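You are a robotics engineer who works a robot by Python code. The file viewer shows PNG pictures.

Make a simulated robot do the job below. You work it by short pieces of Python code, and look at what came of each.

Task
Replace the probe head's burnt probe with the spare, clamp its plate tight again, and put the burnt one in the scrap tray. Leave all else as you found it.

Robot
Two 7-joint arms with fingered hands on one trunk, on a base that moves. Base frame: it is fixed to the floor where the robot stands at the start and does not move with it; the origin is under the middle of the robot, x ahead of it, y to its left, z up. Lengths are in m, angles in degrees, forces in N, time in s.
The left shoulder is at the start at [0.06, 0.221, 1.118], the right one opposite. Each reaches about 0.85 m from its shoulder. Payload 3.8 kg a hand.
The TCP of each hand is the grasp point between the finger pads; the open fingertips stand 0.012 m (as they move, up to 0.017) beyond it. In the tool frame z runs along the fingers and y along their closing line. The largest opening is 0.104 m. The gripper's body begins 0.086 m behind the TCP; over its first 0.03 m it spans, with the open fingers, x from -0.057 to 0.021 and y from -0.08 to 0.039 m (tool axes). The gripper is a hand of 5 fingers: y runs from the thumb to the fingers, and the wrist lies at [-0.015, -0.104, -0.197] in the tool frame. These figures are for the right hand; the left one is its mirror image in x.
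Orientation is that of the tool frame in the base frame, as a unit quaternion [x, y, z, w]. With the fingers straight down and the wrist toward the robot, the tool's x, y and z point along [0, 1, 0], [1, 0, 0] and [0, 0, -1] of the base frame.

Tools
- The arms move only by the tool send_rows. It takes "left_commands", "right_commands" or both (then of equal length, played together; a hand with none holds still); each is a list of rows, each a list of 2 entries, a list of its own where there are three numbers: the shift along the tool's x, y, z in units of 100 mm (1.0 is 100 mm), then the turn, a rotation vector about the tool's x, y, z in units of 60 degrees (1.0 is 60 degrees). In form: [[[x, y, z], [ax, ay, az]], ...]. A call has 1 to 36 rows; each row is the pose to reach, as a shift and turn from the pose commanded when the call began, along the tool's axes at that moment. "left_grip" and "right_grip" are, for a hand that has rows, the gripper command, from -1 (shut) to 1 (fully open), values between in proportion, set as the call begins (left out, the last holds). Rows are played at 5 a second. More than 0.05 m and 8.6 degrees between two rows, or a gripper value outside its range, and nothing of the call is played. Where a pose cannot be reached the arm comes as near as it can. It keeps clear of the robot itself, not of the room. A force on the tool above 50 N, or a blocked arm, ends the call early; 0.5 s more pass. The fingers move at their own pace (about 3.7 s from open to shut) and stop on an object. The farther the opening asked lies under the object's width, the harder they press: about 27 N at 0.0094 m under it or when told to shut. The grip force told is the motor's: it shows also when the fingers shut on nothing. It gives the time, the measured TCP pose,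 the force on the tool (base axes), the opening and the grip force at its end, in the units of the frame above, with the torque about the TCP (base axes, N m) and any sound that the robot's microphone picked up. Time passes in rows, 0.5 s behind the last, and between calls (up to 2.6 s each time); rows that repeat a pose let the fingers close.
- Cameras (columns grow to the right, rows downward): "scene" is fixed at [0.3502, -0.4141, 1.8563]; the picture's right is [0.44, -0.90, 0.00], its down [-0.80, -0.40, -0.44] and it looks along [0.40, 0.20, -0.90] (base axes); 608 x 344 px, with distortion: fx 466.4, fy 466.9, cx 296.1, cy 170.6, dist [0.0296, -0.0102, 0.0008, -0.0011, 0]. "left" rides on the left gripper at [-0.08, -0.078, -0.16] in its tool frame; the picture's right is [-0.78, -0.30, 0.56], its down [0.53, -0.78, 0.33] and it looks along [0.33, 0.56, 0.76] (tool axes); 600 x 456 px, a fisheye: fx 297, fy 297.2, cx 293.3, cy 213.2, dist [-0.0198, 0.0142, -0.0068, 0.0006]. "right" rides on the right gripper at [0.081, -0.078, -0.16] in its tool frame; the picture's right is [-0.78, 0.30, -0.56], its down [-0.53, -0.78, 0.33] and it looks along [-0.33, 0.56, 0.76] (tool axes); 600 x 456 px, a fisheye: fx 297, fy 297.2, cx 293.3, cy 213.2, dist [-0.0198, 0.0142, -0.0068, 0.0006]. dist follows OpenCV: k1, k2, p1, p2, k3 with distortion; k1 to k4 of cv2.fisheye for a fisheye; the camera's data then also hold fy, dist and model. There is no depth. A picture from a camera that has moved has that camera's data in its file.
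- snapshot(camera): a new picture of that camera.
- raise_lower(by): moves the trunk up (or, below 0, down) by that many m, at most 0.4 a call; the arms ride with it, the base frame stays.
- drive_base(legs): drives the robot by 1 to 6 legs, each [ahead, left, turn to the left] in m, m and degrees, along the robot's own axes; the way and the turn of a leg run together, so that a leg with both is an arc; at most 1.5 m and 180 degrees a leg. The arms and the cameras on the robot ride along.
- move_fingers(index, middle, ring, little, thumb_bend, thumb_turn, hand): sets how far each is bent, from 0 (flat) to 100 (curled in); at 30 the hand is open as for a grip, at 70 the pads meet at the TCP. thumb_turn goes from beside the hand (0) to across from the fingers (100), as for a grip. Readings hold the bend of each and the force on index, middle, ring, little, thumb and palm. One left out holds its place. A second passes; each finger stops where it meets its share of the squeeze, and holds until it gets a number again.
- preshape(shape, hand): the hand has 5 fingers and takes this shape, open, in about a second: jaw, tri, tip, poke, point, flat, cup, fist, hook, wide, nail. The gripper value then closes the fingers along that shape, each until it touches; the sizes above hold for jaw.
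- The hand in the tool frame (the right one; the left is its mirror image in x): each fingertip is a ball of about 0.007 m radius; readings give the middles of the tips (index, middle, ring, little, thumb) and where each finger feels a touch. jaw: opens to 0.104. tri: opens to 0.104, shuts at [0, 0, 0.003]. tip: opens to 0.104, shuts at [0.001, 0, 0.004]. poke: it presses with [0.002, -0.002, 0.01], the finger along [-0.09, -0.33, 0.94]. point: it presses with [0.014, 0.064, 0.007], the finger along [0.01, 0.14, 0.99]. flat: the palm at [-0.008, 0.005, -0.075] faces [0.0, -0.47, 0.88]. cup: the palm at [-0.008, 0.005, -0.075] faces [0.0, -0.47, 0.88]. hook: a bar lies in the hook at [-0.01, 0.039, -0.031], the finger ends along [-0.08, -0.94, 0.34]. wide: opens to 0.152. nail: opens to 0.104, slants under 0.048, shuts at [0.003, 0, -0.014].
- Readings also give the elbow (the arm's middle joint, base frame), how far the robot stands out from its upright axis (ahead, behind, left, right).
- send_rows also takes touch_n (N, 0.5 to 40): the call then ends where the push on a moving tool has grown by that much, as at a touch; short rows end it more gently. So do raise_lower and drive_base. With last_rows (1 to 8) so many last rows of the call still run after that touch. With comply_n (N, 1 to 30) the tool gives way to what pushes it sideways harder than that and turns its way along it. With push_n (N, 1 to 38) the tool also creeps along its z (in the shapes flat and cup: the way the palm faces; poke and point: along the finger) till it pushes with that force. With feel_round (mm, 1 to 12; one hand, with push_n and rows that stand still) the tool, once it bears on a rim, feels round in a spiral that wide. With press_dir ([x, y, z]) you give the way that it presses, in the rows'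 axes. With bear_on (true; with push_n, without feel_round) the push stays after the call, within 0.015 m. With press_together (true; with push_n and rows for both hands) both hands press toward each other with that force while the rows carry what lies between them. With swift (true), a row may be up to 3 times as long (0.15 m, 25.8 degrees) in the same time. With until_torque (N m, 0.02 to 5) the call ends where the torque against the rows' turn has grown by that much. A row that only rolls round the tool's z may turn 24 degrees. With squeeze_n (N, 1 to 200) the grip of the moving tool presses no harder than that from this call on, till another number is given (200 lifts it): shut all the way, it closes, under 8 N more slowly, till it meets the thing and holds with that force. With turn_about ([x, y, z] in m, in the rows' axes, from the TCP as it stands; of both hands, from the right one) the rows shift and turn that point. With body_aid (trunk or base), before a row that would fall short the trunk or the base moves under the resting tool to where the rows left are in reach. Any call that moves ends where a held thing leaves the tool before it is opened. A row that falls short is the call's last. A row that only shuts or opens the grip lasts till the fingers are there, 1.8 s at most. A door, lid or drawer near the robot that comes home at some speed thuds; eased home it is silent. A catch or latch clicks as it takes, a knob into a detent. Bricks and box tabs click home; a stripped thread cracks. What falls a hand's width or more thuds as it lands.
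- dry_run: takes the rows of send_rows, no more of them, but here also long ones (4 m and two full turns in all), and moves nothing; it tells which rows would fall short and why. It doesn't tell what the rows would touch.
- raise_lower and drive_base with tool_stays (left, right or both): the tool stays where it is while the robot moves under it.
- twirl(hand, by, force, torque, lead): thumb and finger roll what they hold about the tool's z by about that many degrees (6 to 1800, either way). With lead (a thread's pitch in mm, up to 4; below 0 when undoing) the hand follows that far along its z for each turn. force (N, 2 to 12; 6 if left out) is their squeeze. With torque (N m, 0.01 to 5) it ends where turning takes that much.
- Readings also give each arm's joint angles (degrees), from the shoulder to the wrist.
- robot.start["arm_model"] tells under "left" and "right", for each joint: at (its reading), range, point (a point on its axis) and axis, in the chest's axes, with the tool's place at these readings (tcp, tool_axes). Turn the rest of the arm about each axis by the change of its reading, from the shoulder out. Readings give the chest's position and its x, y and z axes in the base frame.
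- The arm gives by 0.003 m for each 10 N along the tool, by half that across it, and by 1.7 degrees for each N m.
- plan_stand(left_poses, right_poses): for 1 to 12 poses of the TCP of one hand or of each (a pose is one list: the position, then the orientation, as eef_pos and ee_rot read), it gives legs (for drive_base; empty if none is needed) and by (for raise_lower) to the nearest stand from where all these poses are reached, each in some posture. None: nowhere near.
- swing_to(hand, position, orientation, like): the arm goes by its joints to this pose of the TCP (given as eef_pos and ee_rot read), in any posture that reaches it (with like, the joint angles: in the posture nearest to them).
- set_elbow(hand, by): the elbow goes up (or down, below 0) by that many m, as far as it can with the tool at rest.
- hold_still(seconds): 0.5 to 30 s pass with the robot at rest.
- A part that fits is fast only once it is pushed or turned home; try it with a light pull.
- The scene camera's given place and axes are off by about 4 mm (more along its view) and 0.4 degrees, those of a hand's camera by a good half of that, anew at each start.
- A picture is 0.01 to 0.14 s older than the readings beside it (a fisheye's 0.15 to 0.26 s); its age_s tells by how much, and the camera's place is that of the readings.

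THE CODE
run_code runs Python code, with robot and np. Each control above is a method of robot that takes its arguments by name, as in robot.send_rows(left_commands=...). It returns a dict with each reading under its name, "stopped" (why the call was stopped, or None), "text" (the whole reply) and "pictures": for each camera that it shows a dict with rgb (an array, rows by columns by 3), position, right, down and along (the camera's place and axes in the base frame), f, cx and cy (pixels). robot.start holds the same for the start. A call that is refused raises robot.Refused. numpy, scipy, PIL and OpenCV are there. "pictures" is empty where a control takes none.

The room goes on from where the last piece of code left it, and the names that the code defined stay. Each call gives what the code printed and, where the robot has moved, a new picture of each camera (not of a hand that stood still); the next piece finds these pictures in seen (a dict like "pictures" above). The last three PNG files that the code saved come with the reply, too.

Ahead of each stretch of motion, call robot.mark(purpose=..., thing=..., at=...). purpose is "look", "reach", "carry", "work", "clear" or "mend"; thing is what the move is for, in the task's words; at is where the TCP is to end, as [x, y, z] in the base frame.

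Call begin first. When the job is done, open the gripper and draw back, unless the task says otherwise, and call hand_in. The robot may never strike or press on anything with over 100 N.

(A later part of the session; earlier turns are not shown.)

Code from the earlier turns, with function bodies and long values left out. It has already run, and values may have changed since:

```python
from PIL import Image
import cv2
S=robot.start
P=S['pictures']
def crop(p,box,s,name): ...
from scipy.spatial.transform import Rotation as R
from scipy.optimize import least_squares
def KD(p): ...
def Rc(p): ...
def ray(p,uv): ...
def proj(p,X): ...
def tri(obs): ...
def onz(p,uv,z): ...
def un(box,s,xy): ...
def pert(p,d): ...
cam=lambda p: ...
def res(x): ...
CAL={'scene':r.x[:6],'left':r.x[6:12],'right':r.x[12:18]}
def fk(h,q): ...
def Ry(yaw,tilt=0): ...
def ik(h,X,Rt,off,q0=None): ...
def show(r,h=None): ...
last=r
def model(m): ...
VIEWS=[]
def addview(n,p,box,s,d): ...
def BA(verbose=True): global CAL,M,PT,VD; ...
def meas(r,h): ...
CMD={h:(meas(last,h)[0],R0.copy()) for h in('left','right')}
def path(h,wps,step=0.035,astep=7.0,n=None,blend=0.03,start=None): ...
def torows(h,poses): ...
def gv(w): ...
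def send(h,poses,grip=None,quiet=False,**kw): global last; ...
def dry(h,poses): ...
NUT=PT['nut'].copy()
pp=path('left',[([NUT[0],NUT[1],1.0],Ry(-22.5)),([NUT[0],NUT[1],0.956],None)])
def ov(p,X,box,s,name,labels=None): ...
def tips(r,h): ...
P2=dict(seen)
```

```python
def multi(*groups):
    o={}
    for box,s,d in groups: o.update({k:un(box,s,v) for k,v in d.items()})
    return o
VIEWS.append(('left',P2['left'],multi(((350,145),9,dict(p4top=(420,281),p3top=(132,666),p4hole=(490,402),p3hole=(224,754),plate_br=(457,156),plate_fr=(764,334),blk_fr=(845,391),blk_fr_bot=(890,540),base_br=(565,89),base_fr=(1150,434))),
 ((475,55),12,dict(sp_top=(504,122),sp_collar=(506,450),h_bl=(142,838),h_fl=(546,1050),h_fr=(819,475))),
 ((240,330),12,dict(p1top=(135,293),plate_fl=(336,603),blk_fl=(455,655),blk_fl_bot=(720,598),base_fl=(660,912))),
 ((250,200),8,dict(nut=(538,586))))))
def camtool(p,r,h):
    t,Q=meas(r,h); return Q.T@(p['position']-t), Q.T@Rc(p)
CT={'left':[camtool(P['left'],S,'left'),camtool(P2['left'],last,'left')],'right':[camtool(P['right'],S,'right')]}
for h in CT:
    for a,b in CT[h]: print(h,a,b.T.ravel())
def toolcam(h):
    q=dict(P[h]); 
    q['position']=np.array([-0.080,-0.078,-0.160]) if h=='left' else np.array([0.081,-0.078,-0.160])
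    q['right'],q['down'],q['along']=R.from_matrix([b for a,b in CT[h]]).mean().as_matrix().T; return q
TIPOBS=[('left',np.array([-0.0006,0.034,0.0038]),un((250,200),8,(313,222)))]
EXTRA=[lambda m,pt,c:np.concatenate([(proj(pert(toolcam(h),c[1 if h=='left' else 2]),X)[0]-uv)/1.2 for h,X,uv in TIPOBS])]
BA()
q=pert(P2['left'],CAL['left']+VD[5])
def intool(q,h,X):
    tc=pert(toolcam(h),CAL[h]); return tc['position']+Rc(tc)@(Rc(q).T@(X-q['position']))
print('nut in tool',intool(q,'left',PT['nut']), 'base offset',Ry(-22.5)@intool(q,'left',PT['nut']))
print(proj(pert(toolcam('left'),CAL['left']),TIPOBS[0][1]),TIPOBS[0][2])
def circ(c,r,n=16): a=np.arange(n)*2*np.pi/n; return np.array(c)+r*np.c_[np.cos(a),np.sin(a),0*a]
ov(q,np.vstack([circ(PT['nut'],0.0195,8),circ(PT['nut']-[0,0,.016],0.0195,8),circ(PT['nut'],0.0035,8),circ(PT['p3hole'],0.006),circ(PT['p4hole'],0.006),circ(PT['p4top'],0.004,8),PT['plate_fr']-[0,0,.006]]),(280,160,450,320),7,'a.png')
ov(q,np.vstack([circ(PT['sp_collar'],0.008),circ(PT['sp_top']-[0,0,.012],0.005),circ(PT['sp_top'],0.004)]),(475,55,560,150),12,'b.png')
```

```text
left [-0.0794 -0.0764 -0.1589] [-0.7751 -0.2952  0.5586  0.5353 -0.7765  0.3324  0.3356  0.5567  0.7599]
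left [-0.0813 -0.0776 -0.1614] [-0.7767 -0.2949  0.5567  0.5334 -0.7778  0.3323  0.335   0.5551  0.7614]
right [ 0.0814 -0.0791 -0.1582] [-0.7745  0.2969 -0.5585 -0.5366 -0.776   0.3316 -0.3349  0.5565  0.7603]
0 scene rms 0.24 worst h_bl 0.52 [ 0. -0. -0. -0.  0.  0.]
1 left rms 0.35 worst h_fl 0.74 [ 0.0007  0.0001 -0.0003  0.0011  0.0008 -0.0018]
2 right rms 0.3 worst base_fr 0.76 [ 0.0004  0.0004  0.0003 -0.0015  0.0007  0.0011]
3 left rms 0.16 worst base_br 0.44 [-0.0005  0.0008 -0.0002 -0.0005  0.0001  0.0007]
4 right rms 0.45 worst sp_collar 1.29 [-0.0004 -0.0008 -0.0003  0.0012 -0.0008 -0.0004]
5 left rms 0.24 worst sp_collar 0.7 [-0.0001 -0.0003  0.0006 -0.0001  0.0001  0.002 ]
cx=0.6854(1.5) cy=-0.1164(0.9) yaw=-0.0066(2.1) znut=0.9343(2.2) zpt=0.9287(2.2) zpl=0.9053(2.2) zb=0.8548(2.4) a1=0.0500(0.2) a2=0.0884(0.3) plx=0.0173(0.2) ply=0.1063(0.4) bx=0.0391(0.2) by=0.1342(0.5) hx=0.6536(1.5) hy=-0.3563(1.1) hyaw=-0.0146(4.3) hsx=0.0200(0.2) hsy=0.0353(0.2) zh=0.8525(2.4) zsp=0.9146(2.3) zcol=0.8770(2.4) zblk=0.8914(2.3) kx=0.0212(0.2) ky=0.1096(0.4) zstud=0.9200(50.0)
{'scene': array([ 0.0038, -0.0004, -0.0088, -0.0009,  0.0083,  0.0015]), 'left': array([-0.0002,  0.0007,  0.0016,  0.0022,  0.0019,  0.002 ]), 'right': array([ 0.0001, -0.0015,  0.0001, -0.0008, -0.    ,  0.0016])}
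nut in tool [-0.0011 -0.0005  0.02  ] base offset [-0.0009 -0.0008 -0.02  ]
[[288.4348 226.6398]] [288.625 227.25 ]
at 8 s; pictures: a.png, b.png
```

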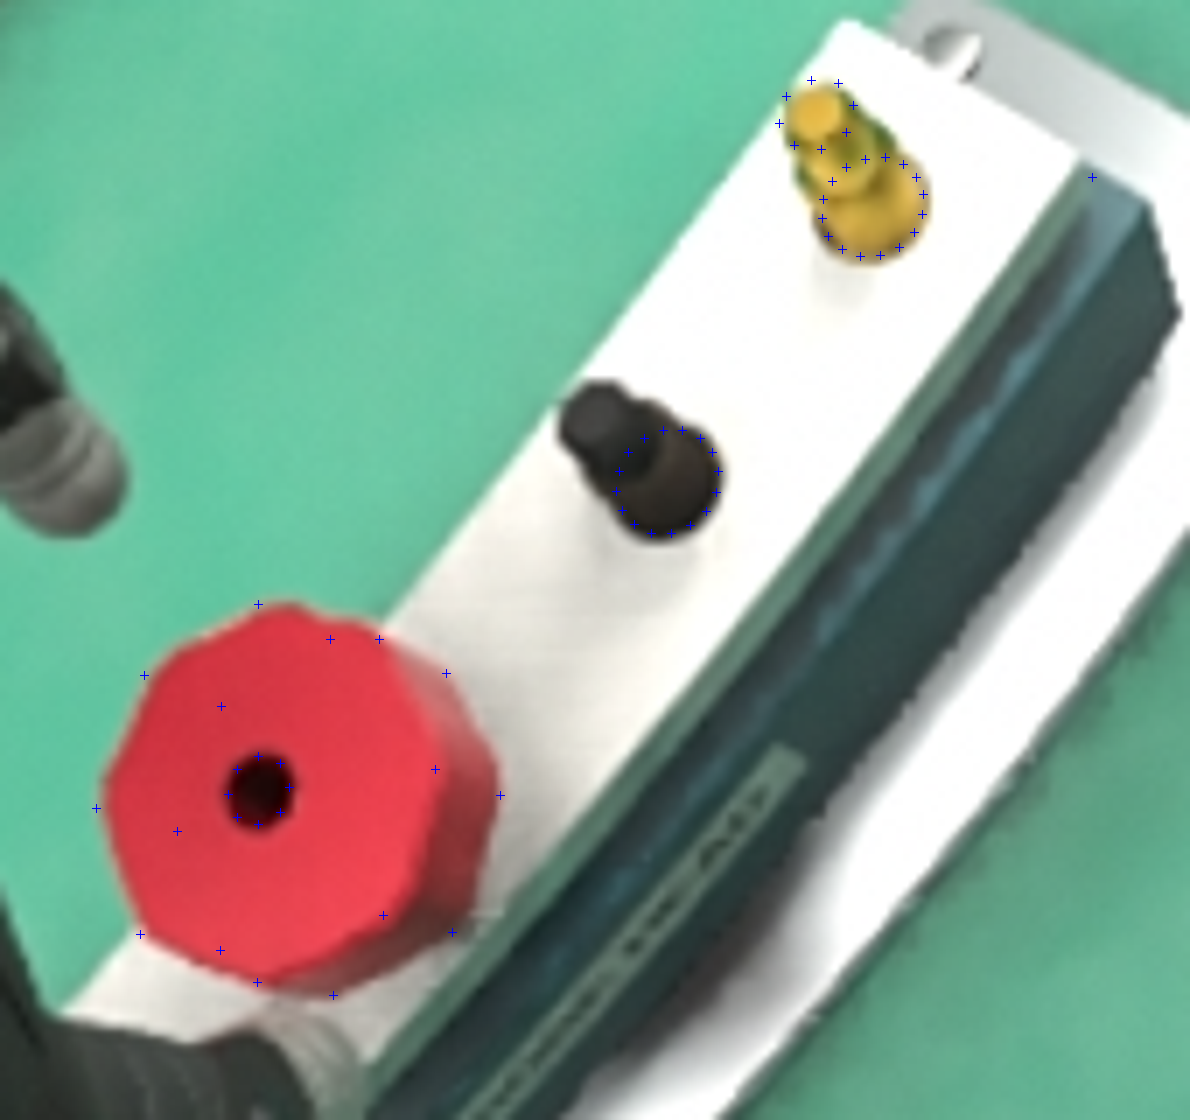

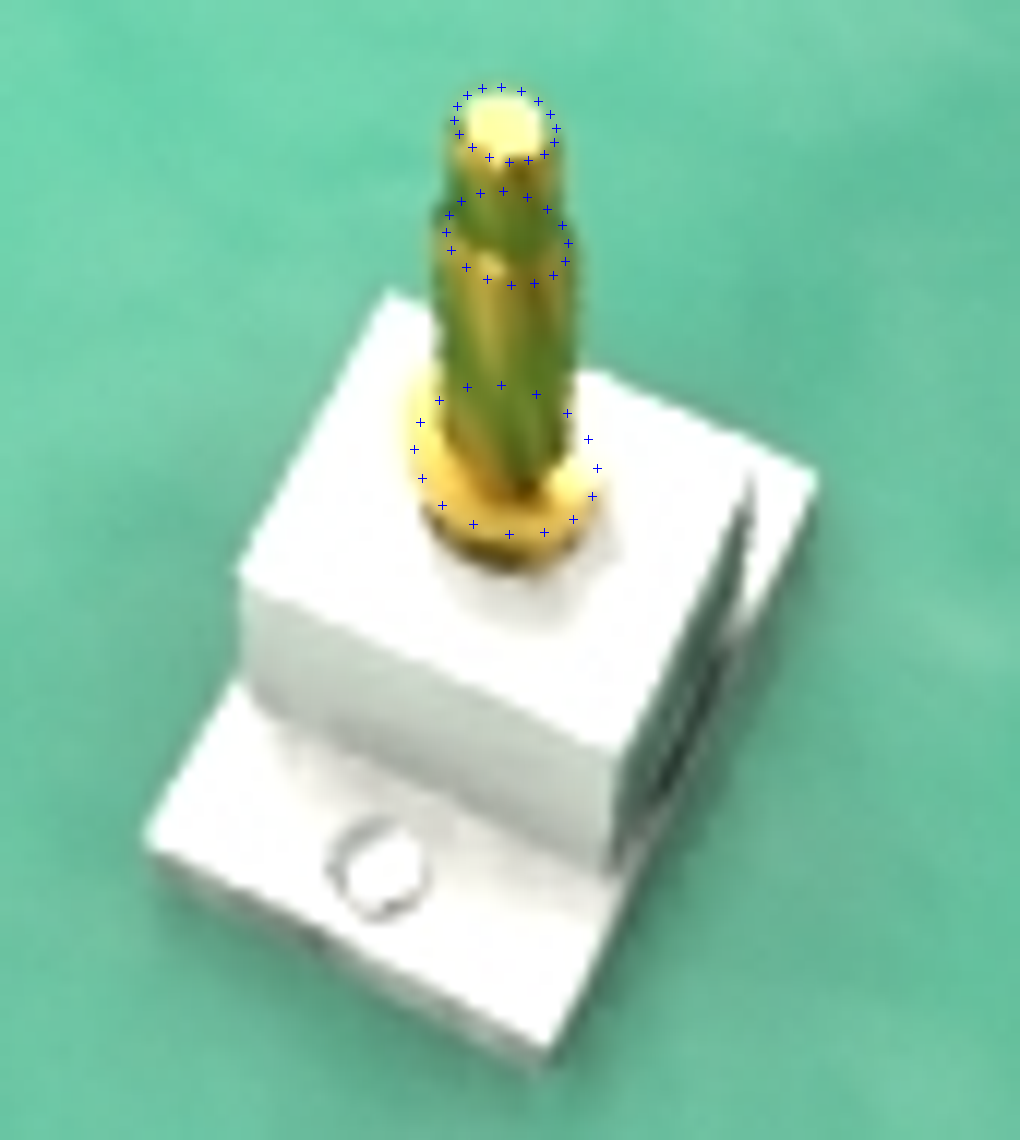

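```python
RN=Ry(-22.5)
CMD['left']=(np.array([0.6863,-0.1156,0.9543]),RN)
NUT=PT['nut'].copy()
g=NUT-RN@np.array([-0.0004,-0.0006,0]); g[2]=0.9295
r=send('left',path('left',[(g,None)],n=5),quiet=True)
P3=r['pictures']; r3=r
print(r['left_contact_force'],r['left_finger forces'])
robot.mark(purpose='work',thing='clamp nut of the probe head',at=g.tolist())
r=robot.twirl(hand='left',by=-360,force=10,lead=-1.5); last=r; show(r,'left')
p=robot.snapshot(camera='left')['pictures']['left']
crop(P3['left'],(240,200,370,330),8,'a.png');crop(p,(240,200,370,330),8,'b.png')
```

```text
meas-cmd mm [ 0.5 -0.5  1.2] deg [ 0.16 -0.03  0.07]
[0.0, -0.3, 0.0] [0.0, 0.1, 0.0, 0.0, 0.1, 0.1]
stopped: None
clock: 41.6
left_eef_pos: [0.6835, -0.1169, 0.9321]
left_ee_rot: [0.833, 0.554, -0.001, 0.001]
left_contact_force: [0.4, 0.1, 0.0]
left_mean force: [-0.07, -0.13, -0.34]
left_ft_torque: [0.01, -0.01, -0.01]
left_width: 0.0422
left_grip_force: 0.1
left_shape: tip
left_bend: [53.0, 94.0, 96.0, 97.0, 53.0, 100.0]
left_finger forces: [0.1, 0.0, 0.0, 0.1, 0.0, 0.1]
left_fingertips: [[0.0001, 0.0283, 0.0039], [0.0082, -0.0042, -0.0482], [0.0254, -0.0075, -0.057], [0.037, -0.008, -0.0641], [0.0, -0.0299, 0.003]]
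left_joint angles: [117.3, 32.5, -107.0, 107.0, 69.4, -56.6, 61.3]
left_elbow: [0.4612, 0.2365, 1.1888]
robot x, y, heading: [0.1512, -0.1217, -0.0]
chest position: [0.1697, -0.121, 1.1254]
fingers rolled: -360.0
strokes: 4
Traceback (most recent call last):
  File "code14", line 12, in <module>
    crop(P3['left'],(240,200,370,330),8,'a.png');crop(p,(240,200,370,330),8,'b.png')
         ~~^^^^^^^^
KeyError: 'left'
at 42 s; pictures: scene, left
```

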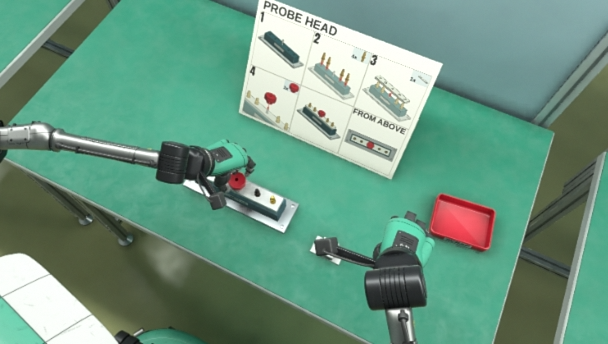

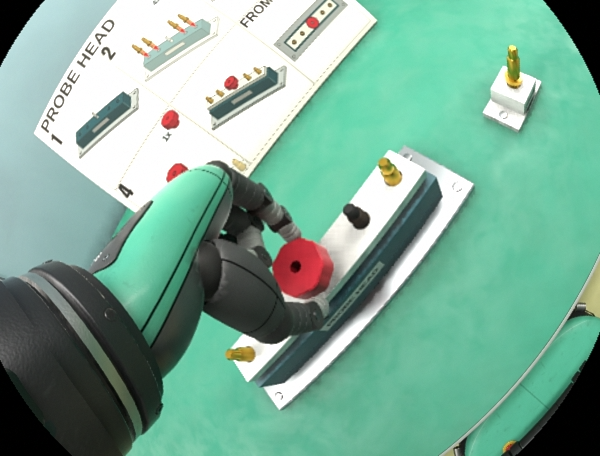

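```python
print(last['text'][:300]); print(r3['pictures'].keys())
P3=dict(seen)
def pnp(p,h,o):
    X=np.array([PT[k] for k in o]);U=np.array(list(o.values()))
    f=lambda v:np.r_[(proj(pert(p,CAL[h]+v),X)-U).ravel()/0.4,v/np.r_[[.0008]*3,[.002]*3]]
    r=least_squares(f,np.zeros(6),x_scale=1e-3); print('pnp',r.x,'res',(r.fun[:-6]*0.4).round(1)); return pert(p,CAL[h]+r.x)
ov(pert(P3['left'],CAL['left']),np.vstack([[PT[k] for k in ('nut','p1top','p3top','p4top','plate_fr','plate_br','plate_fl','base_fl','base_fr')]]),(215,135,485,415),4.5,'a.png')
crop(P3['left'],(250,210,360,330),10,'b.png')
```

```text
clock: 41.6
left_eef_pos: [0.6835, -0.1169, 0.9321]
left_ee_rot: [0.833, 0.554, -0.001, 0.001]
left_contact_force: [0.4, 0.1, 0.0]
left_mean force: [-0.07, -0.13, -0.34]
left_ft_torque: [0.01, -0.01, -0.01]
left_width: 0.0422
left_grip_force: 0.1
left_shape: tip
left_bend: [53.0, 94.0, 96.0, 97.0, 5
dict_keys([])
at 42 s; pictures: a.png, b.png
```

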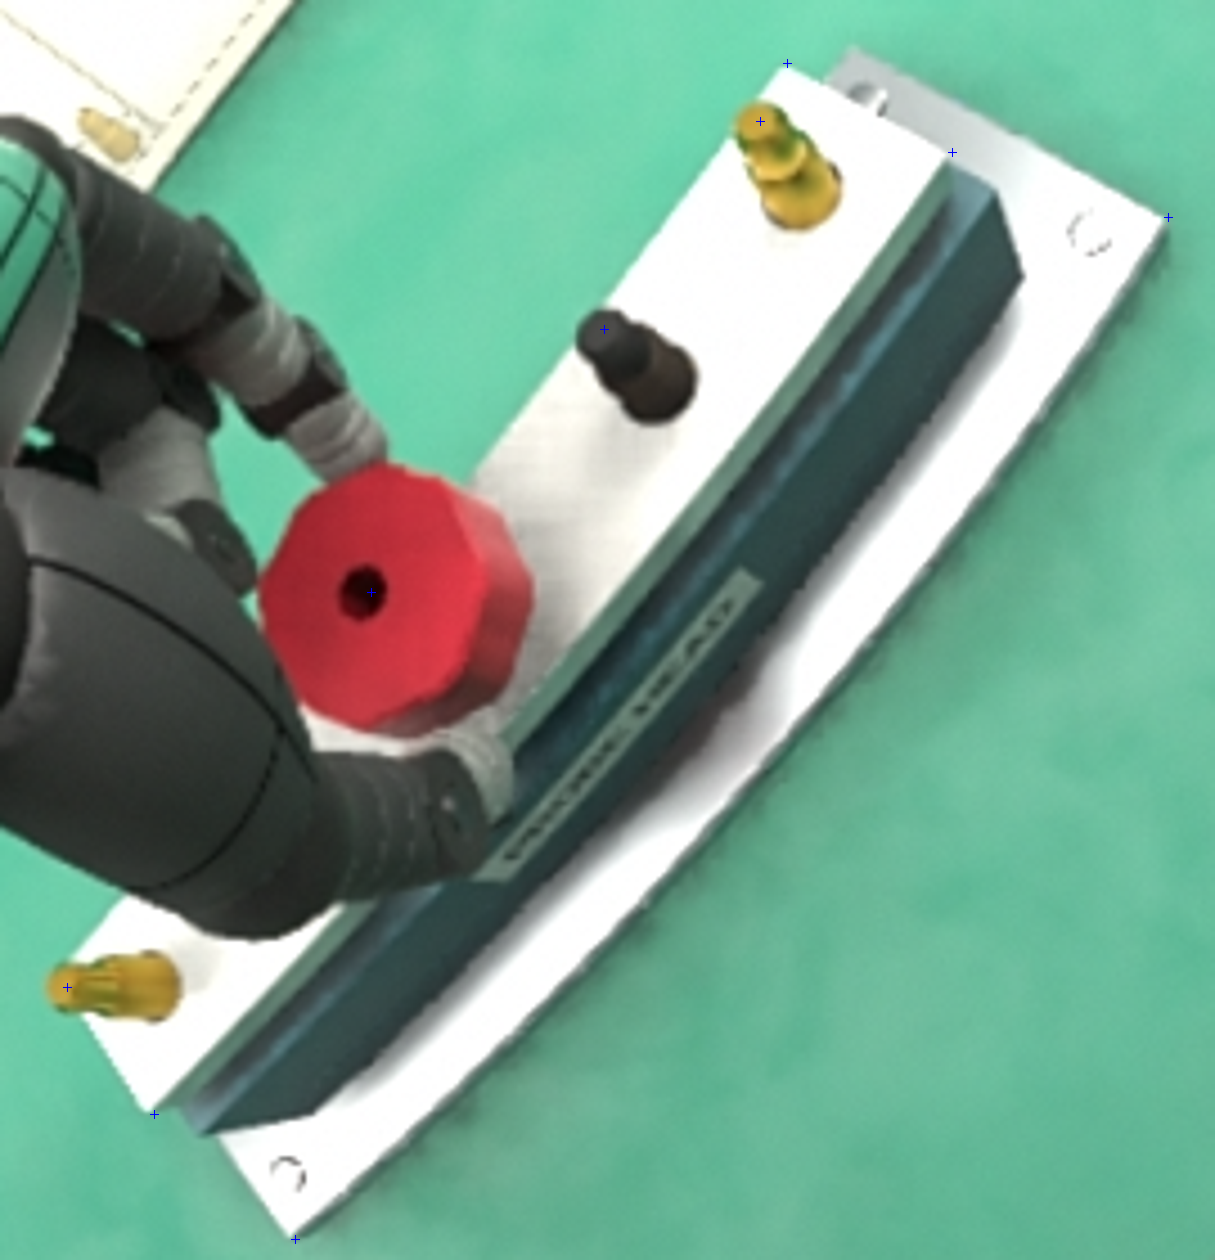

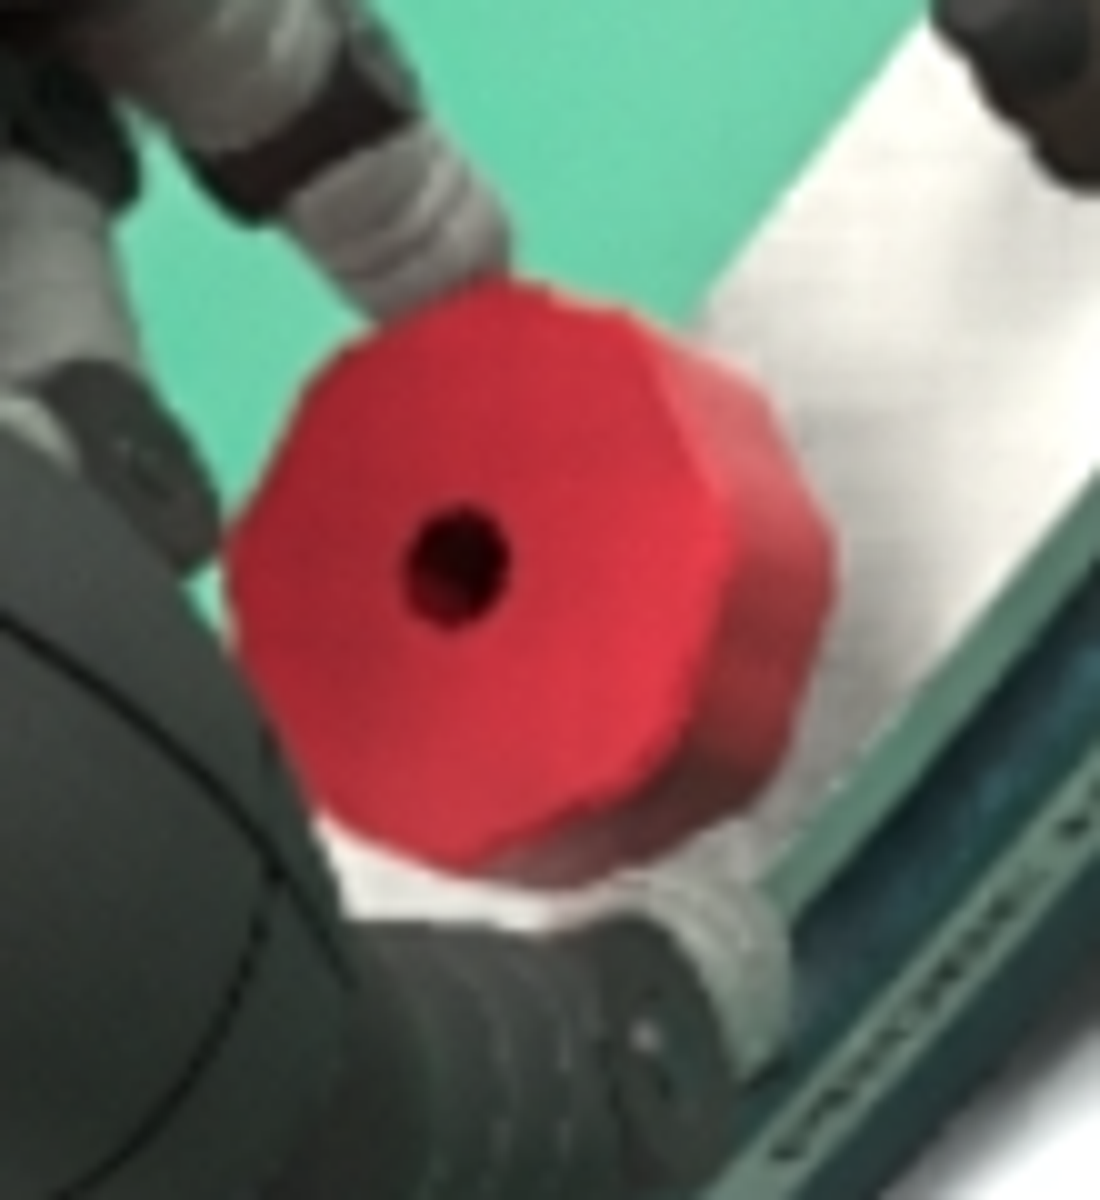

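```python
o=multi(((215,135),4.5,dict(p4top=(757,122),p3top=(601,331),plate_br=(785,63),plate_fr=(949,156),blk_fr=(997,193),blk_fr_bot=(1024,276),base_br=(851,44),base_fr=(1166,219),p1top=(65,987),plate_fl=(149,1114),blk_fl=(201,1136),blk_fl_bot=(313,1114),base_fl=(291,1238))))
VIEWS.append(('left',P3['left'],o)); BA()
q=pert(P3['left'],CAL['left']+VD[-1])
def axisz(q,uv,c):
    r=least_squares(lambda z:proj(q,[c[0],c[1],z[0]])[0]-uv,[0.93],x_scale=1e-3); return r.x[0],r.fun
print(axisz(q,un((250,210),10,(457,568)),PT['nut']),M['znut'], axisz(pert(P2['left'],CAL['left']+VD[5]),VIEWS[5][2]['nut'],PT['nut']))
print(intool(q,'left',PT['nut']))
```

```text
0 scene rms 0.24 worst h_bl 0.52 [ 0. -0. -0. -0.  0.  0.]
1 left rms 0.36 worst h_fl 0.73 [ 0.0006  0.0001 -0.0003  0.0013  0.0006 -0.0015]
2 right rms 0.31 worst base_fr 0.8 [ 0.0005  0.0004  0.0003 -0.0014  0.0008  0.0011]
3 left rms 0.17 worst base_br 0.47 [-0.0006  0.0009 -0.0002 -0.0004 -0.      0.0011]
4 right rms 0.46 worst blk_fr_bot 1.35 [-0.0005 -0.0008 -0.0003  0.0011 -0.0009 -0.0003]
5 left rms 0.22 worst sp_collar 0.69 [-0.0002 -0.0002  0.0006 -0.0001  0.0002  0.0022]
6 left rms 0.23 worst blk_fr 0.66 [ 0.0003 -0.0003  0.     -0.0006  0.0004 -0.001 ]
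cx=0.6855(1.5) cy=-0.1163(0.9) yaw=-0.0069(2.1) znut=0.9343(2.0) zpt=0.9288(2.0) zpl=0.9054(2.1) zb=0.8550(2.2) a1=0.0500(0.2) a2=0.0883(0.3) plx=0.0173(0.1) ply=0.1062(0.4) bx=0.0391(0.2) by=0.1341(0.5) hx=0.6535(1.5) hy=-0.3560(1.0) hyaw=-0.0147(4.3) hsx=0.0199(0.2) hsy=0.0352(0.2) zh=0.8526(2.3) zsp=0.9147(2.1) zcol=0.8772(2.2) zblk=0.8913(2.2) kx=0.0214(0.2) ky=0.1096(0.4) zstud=0.9200(50.0)
{'scene': array([ 0.0038, -0.0004, -0.0084, -0.0009,  0.0082,  0.0018]), 'left': array([-0.0002,  0.0006,  0.0017,  0.0017,  0.0021,  0.0019]), 'right': array([-0.    , -0.0016,  0.0002, -0.0007, -0.0002,  0.0018])}
(np.float64(0.9352910146822194), array([ 0.051 , -0.1449])) 0.9343310682767473 (np.float64(0.9336343638255268), array([ 0.0726, -0.2169]))
[ 0.0012  0.0009 -0.002 ]
at 42 s; pictures: none, as the robot has not moved
```

```python
r=robot.twirl(hand='left',by=-1080,force=10,lead=-1.25); last=r; show(r,'left')
p=robot.snapshot(camera='left')['pictures']['left']; P4={'left':p}
ov(pert(p,CAL['left']),np.vstack([[PT[k] for k in ('nut','p1top','p3top','p4top','plate_fr','plate_br','plate_fl','base_fl','base_fr')]]),(215,135,485,415),4.5,'a.png')
crop(p,(250,210,360,330),10,'b.png')
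```

```text
stopped: None
clock: 112.9
left_eef_pos: [0.6835, -0.1153, 0.9365]
left_ee_rot: [-0.156, 0.988, 0.004, -0.004]
left_contact_force: [0.1, -0.6, 0.2]
left_mean force: [-0.54, 0.12, -0.3]
left_ft_torque: [-0.03, -0.04, 0.0]
left_width: 0.0461
left_grip_force: 0.0
left_shape: tip
left_bend: [51.0, 93.0, 96.0, 97.0, 52.0, 100.0]
left_finger forces: [0.1, 0.1, 0.1, 0.0, 0.0, 0.0]
left_fingertips: [[0.0, 0.0299, 0.0049], [0.0082, -0.0042, -0.0482], [0.0245, -0.0065, -0.0559], [0.0366, -0.0079, -0.0631], [-0.0003, -0.0316, 0.003]]
left_joint angles: [114.8, -10.4, -115.8, 48.6, 107.4, -115.1, 158.7]
left_elbow: [0.4844, 0.0215, 1.1751]
robot x, y, heading: [0.1512, -0.1217, -0.0]
chest position: [0.1698, -0.1211, 1.1252]
fingers rolled: -1030.0
strokes: 7
at 113 s; pictures: scene, left, a.png, b.png
```

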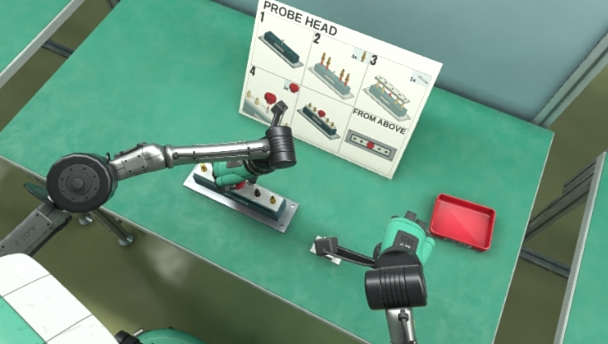

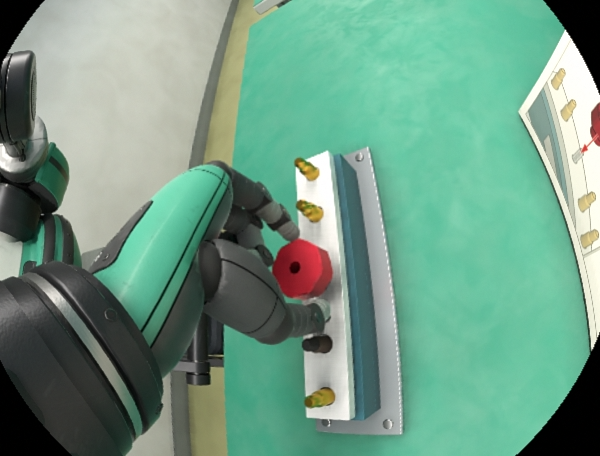

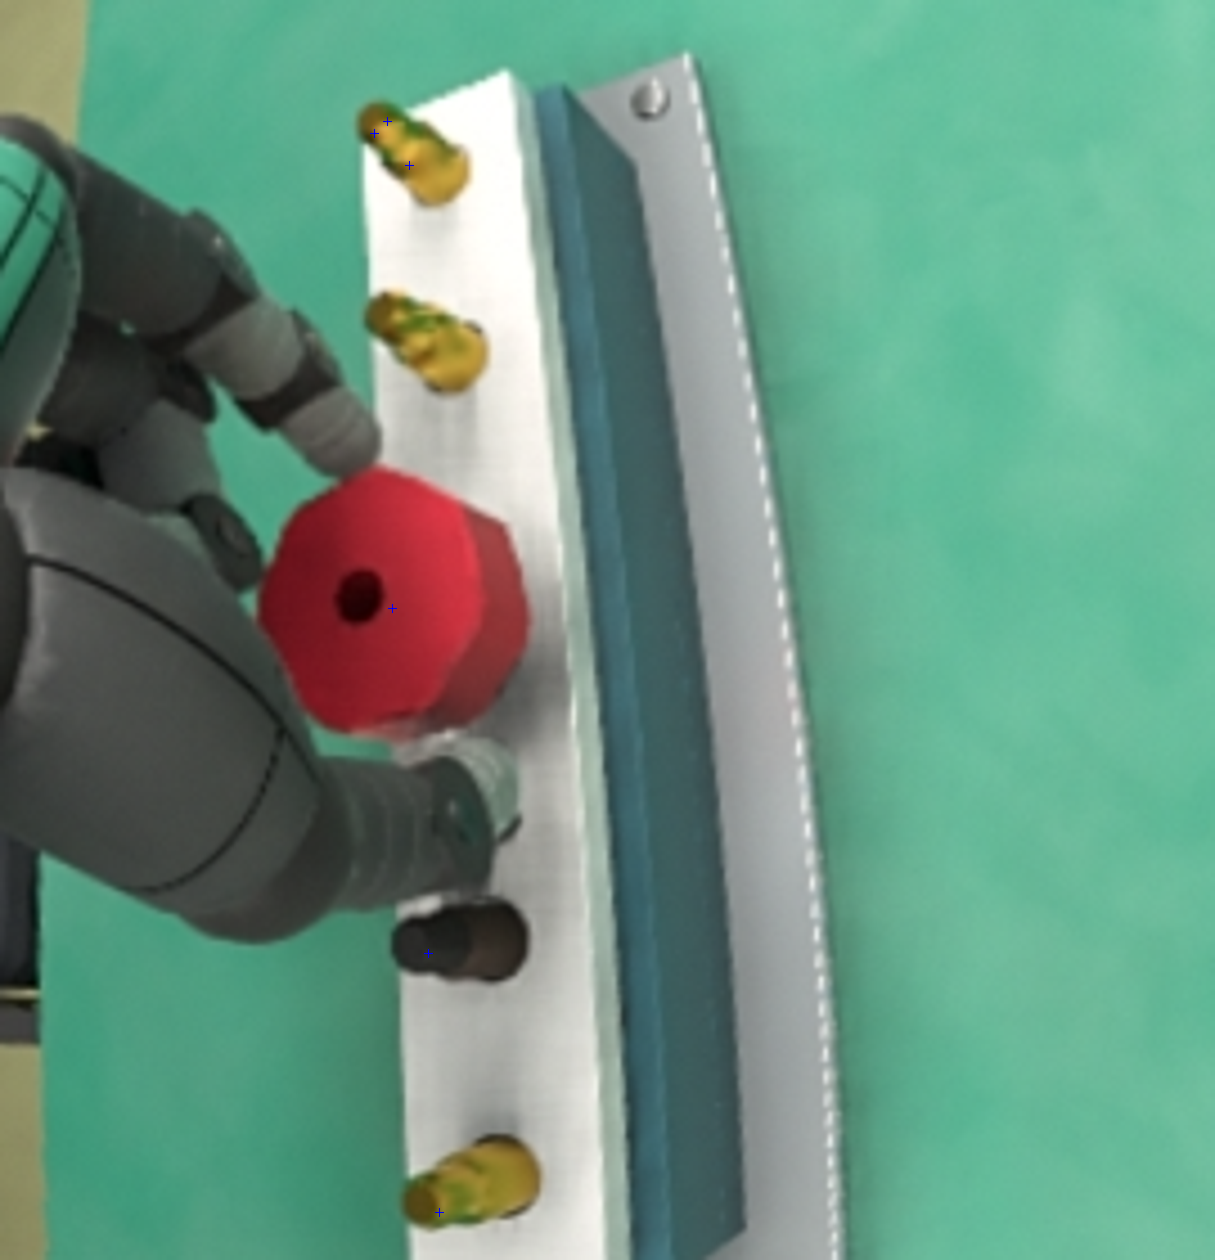

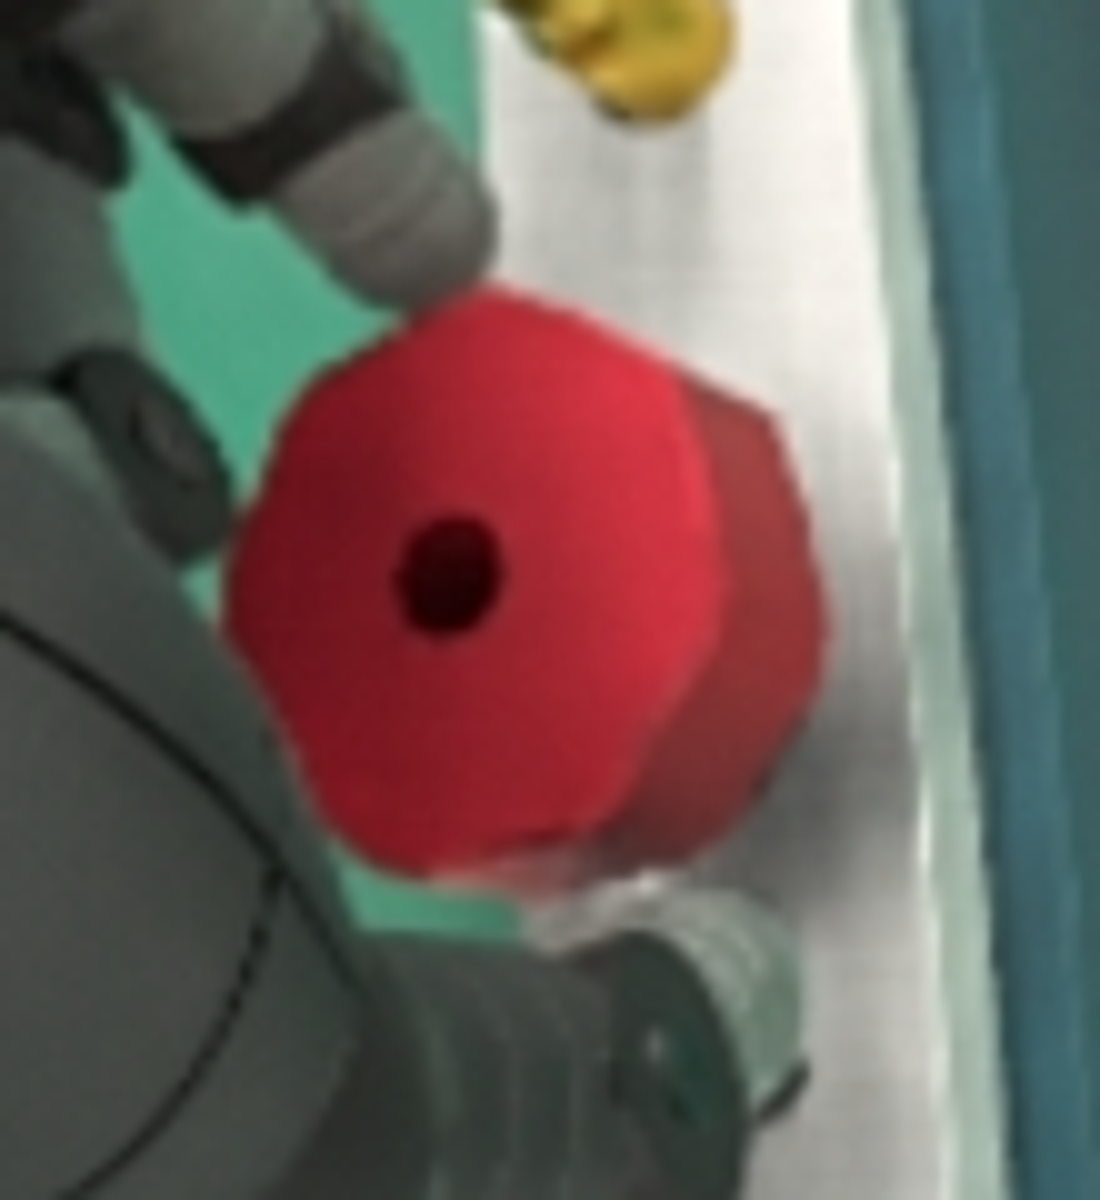

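```python
print(last['text'][-400:])
CT['left'].append(camtool(P4['left'],last,'left'))
crop(P4['left'],(290,370,420,445),9,'a.png')
crop(P4['left'],(285,140,385,230),10,'b.png')
```

```text
right_joint angles: [12.2, 102.1, 21.8, 117.3, 92.7, -73.4, 32.7]
right_elbow: [0.2364, -0.625, 1.192]
trunk travel left (down, up): [-0.198, 0.258]
robot x, y, heading: [0.1512, -0.1217, -0.0]
stands out: [0.61, 0.38, 0.364, 0.577]
chest position: [0.1698, -0.1211, 1.1252]
chest axes: [[0.9847, 0.0031, -0.1743], [-0.0031, 1.0, 0.0001], [0.1743, 0.0004, 0.9847]]
fingers rolled: -1030.0
strokes: 7
at 113 s; pictures: a.png, b.png
```

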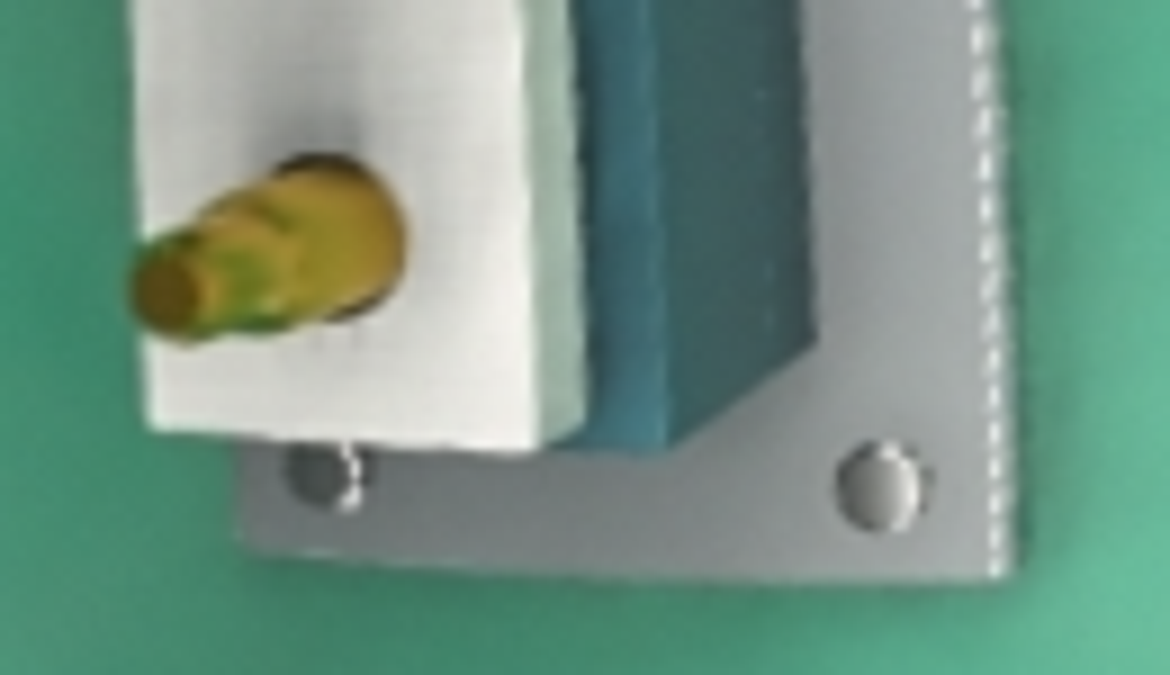

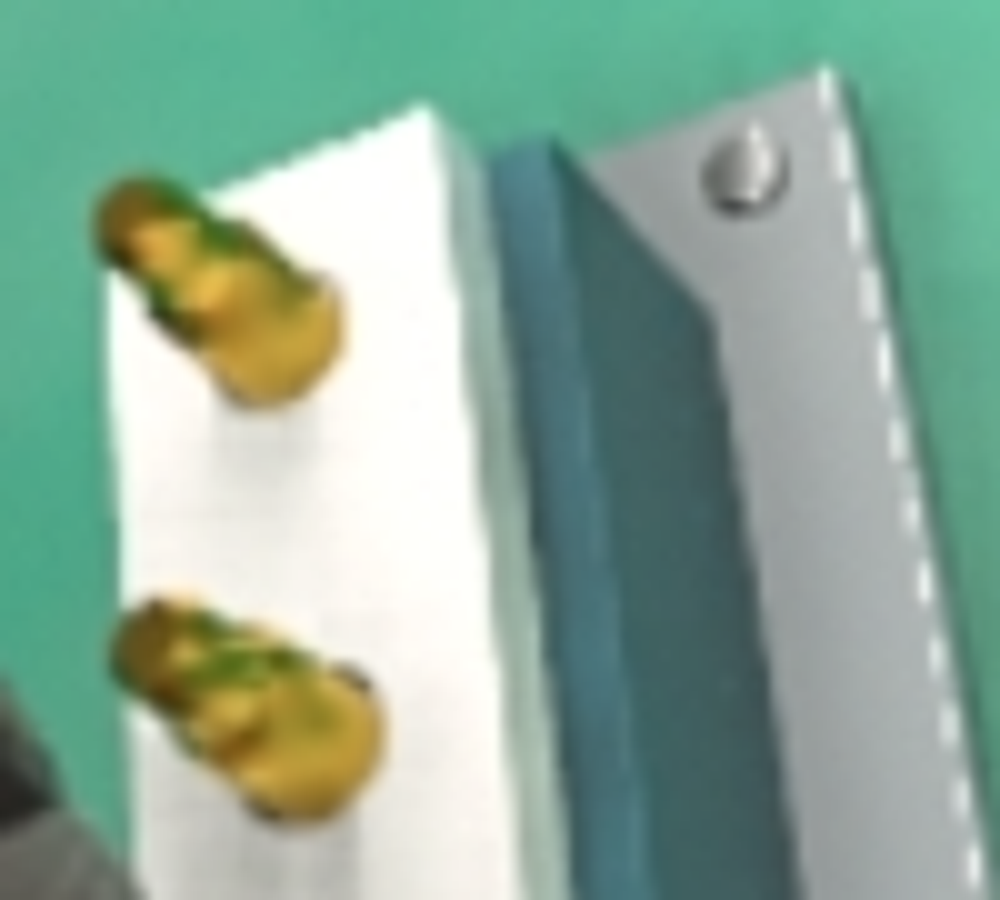

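```python
o=multi(((290,370),9,dict(p4top=(166,291),plate_fr=(146,430),plate_br=(537,451),blk_br=(667,452),blk_br_bot=(819,341),base_br=(1000,583),base_fr=(239,551),p4hole=(330,237))),
((285,140),10,dict(p1top=(131,213),p2top=(147,641),plate_bl=(428,101),blk_bl=(548,134),blk_bl_bot=(714,312),base_bl=(826,66))),((215,135),4.5,dict(p3top=(412,944))))
VIEWS.append(('left',P4['left'],o)); TIPOBS.append(('left',np.array([0.0,0.0299,0.0049]),un((250,210),10,(408,222))));BA()
q=pert(P4['left'],CAL['left']+VD[-1])
print('nut z now',axisz(q,un((250,210),10,(449,574)),PT['nut']),'after 1 turn',axisz(pert(P3['left'],CAL['left']+VD[-2]),un((250,210),10,(457,568)),PT['nut']))
print('plate bottom',axisz(q,un((290,370),9,(590,424)),PT['plate_br']))
print(intool(q,'left',PT['nut']))
for h,X,uv in TIPOBS: print(proj(pert(toolcam(h),CAL[h]),X)-uv)
print('hole dia',np.linalg.norm(onz(q,un((290,370),9,(325,153)),M['zpl'])-onz(q,un((290,370),9,(333,322)),M['zpl'])))
```

```text
0 scene rms 0.24 worst h_bl 0.52 [ 0. -0. -0. -0.  0.  0.]
1 left rms 0.36 worst h_fl 0.73 [ 0.0006  0.     -0.0002  0.0013  0.0006 -0.0016]
2 right rms 0.33 worst base_fr 0.84 [ 0.0005  0.0004  0.0003 -0.0014  0.0009  0.0011]
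3 left rms 0.18 worst base_br 0.46 [-0.0006  0.001  -0.0001 -0.0005 -0.0002  0.0012]
4 right rms 0.48 worst blk_fr_bot 1.43 [-0.0006 -0.0008 -0.0004  0.0011 -0.0012 -0.0005]
5 left rms 0.21 worst sp_collar 0.69 [-0.0003 -0.0002  0.0004 -0.      0.0003  0.002 ]
6 left rms 0.22 worst blk_fr 0.66 [ 0.0002 -0.0003 -0.0002 -0.0005  0.0005 -0.0012]
7 left rms 0.29 worst blk_br_bot 0.59 [ 0.0003  0.0002  0.0001 -0.0004  0.      0.0006]
cx=0.6840(0.5) cy=-0.1163(0.5) yaw=-0.0067(2.0) znut=0.9358(1.2) zpt=0.9302(1.1) zpl=0.9070(1.2) zb=0.8567(1.3) a1=0.0499(0.2) a2=0.0882(0.2) plx=0.0172(0.1) ply=0.1060(0.3) bx=0.0389(0.1) by=0.1339(0.4) hx=0.6522(0.7) hy=-0.3555(0.8) hyaw=-0.0143(4.3) hsx=0.0199(0.2) hsy=0.0352(0.2) zh=0.8543(1.4) zsp=0.9163(1.3) zcol=0.8788(1.4) zblk=0.8931(1.2) kx=0.0216(0.2) ky=0.1094(0.3) zstud=0.9200(50.0)
{'scene': array([ 0.0035, -0.0003, -0.0081, -0.0012,  0.0076,  0.0018]), 'left': array([-0.0002,  0.0008,  0.0002,  0.0011,  0.0021,  0.002 ]), 'right': array([-0.    , -0.0014, -0.001 , -0.0008, -0.0006,  0.0016])}
nut z now (np.float64(0.9399971478495105), array([-0.0166,  0.0475])) after 1 turn (np.float64(0.9367729298481152), array([ 0.0433, -0.1233]))
plate bottom (np.float64(0.89755230216), array([0.0347, 0.0557]))
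[ 0.0013 -0.0005 -0.0001]
[[-0.3    -0.8462]]
[[-0.0897  0.1858]]
hole dia 0.01411555361042515
at 113 s; pictures: none, as the robot has not moved
```

```python
robot.mark(purpose='work',thing='clamp nut of the probe head',at=[0.684,-0.116,0.942])
r=robot.twirl(hand='left',by=-1800,force=10,lead=-1.25); last=r; show(r,'left')
p=robot.snapshot(camera='left')['pictures']['left']; P5={'left':p}
ov(pert(p,CAL['left']),np.vstack([[PT[k] for k in ('nut','p1top','p3top','p4top','plate_fr','plate_br','plate_fl','base_fl','base_fr')]]),(215,135,485,445),4,'a.png')
crop(p,(250,210,360,330),10,'b.png')
```

```text
stopped: it has come off its thread and is still held
clock: 151.8
left_eef_pos: [0.6828, -0.1166, 0.9422]
left_ee_rot: [-0.157, 0.988, 0.001, -0.006]
left_contact_force: [0.4, 0.2, -0.2]
left_ft_torque: [-0.01, 0.06, 0.01]
left_width: 0.0325
left_grip_force: 10.3
left_shape: tip
left_bend: [57.0, 100.0, 100.0, 100.0, 56.0, 100.0]
left_finger forces: [10.2, 0.0, 0.1, 0.0, 9.9, 0.0]
left_fingertips: [[-0.0004, 0.0221, 0.0038], [0.0079, -0.0018, -0.0582], [0.025, -0.004, -0.0663], [0.0375, -0.0066, -0.0713], [0.0007, -0.0249, 0.0029]]
left_touch: [[0.0008, 0.0191, 0.0043], -, -, -, [-0.0002, -0.02, 0.0026]]
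left_joint angles: [115.5, -10.4, -115.7, 48.3, 108.2, -115.4, 158.5]
left_elbow: [0.4833, 0.0222, 1.1792]
robot x, y, heading: [0.1512, -0.1217, -0.0]
chest position: [0.17, -0.121, 1.1247]
fingers rolled: -540.0
strokes: 4
stopped: it has come off its thread and is still held
at 152 s; pictures: scene, left, a.png, b.png
```

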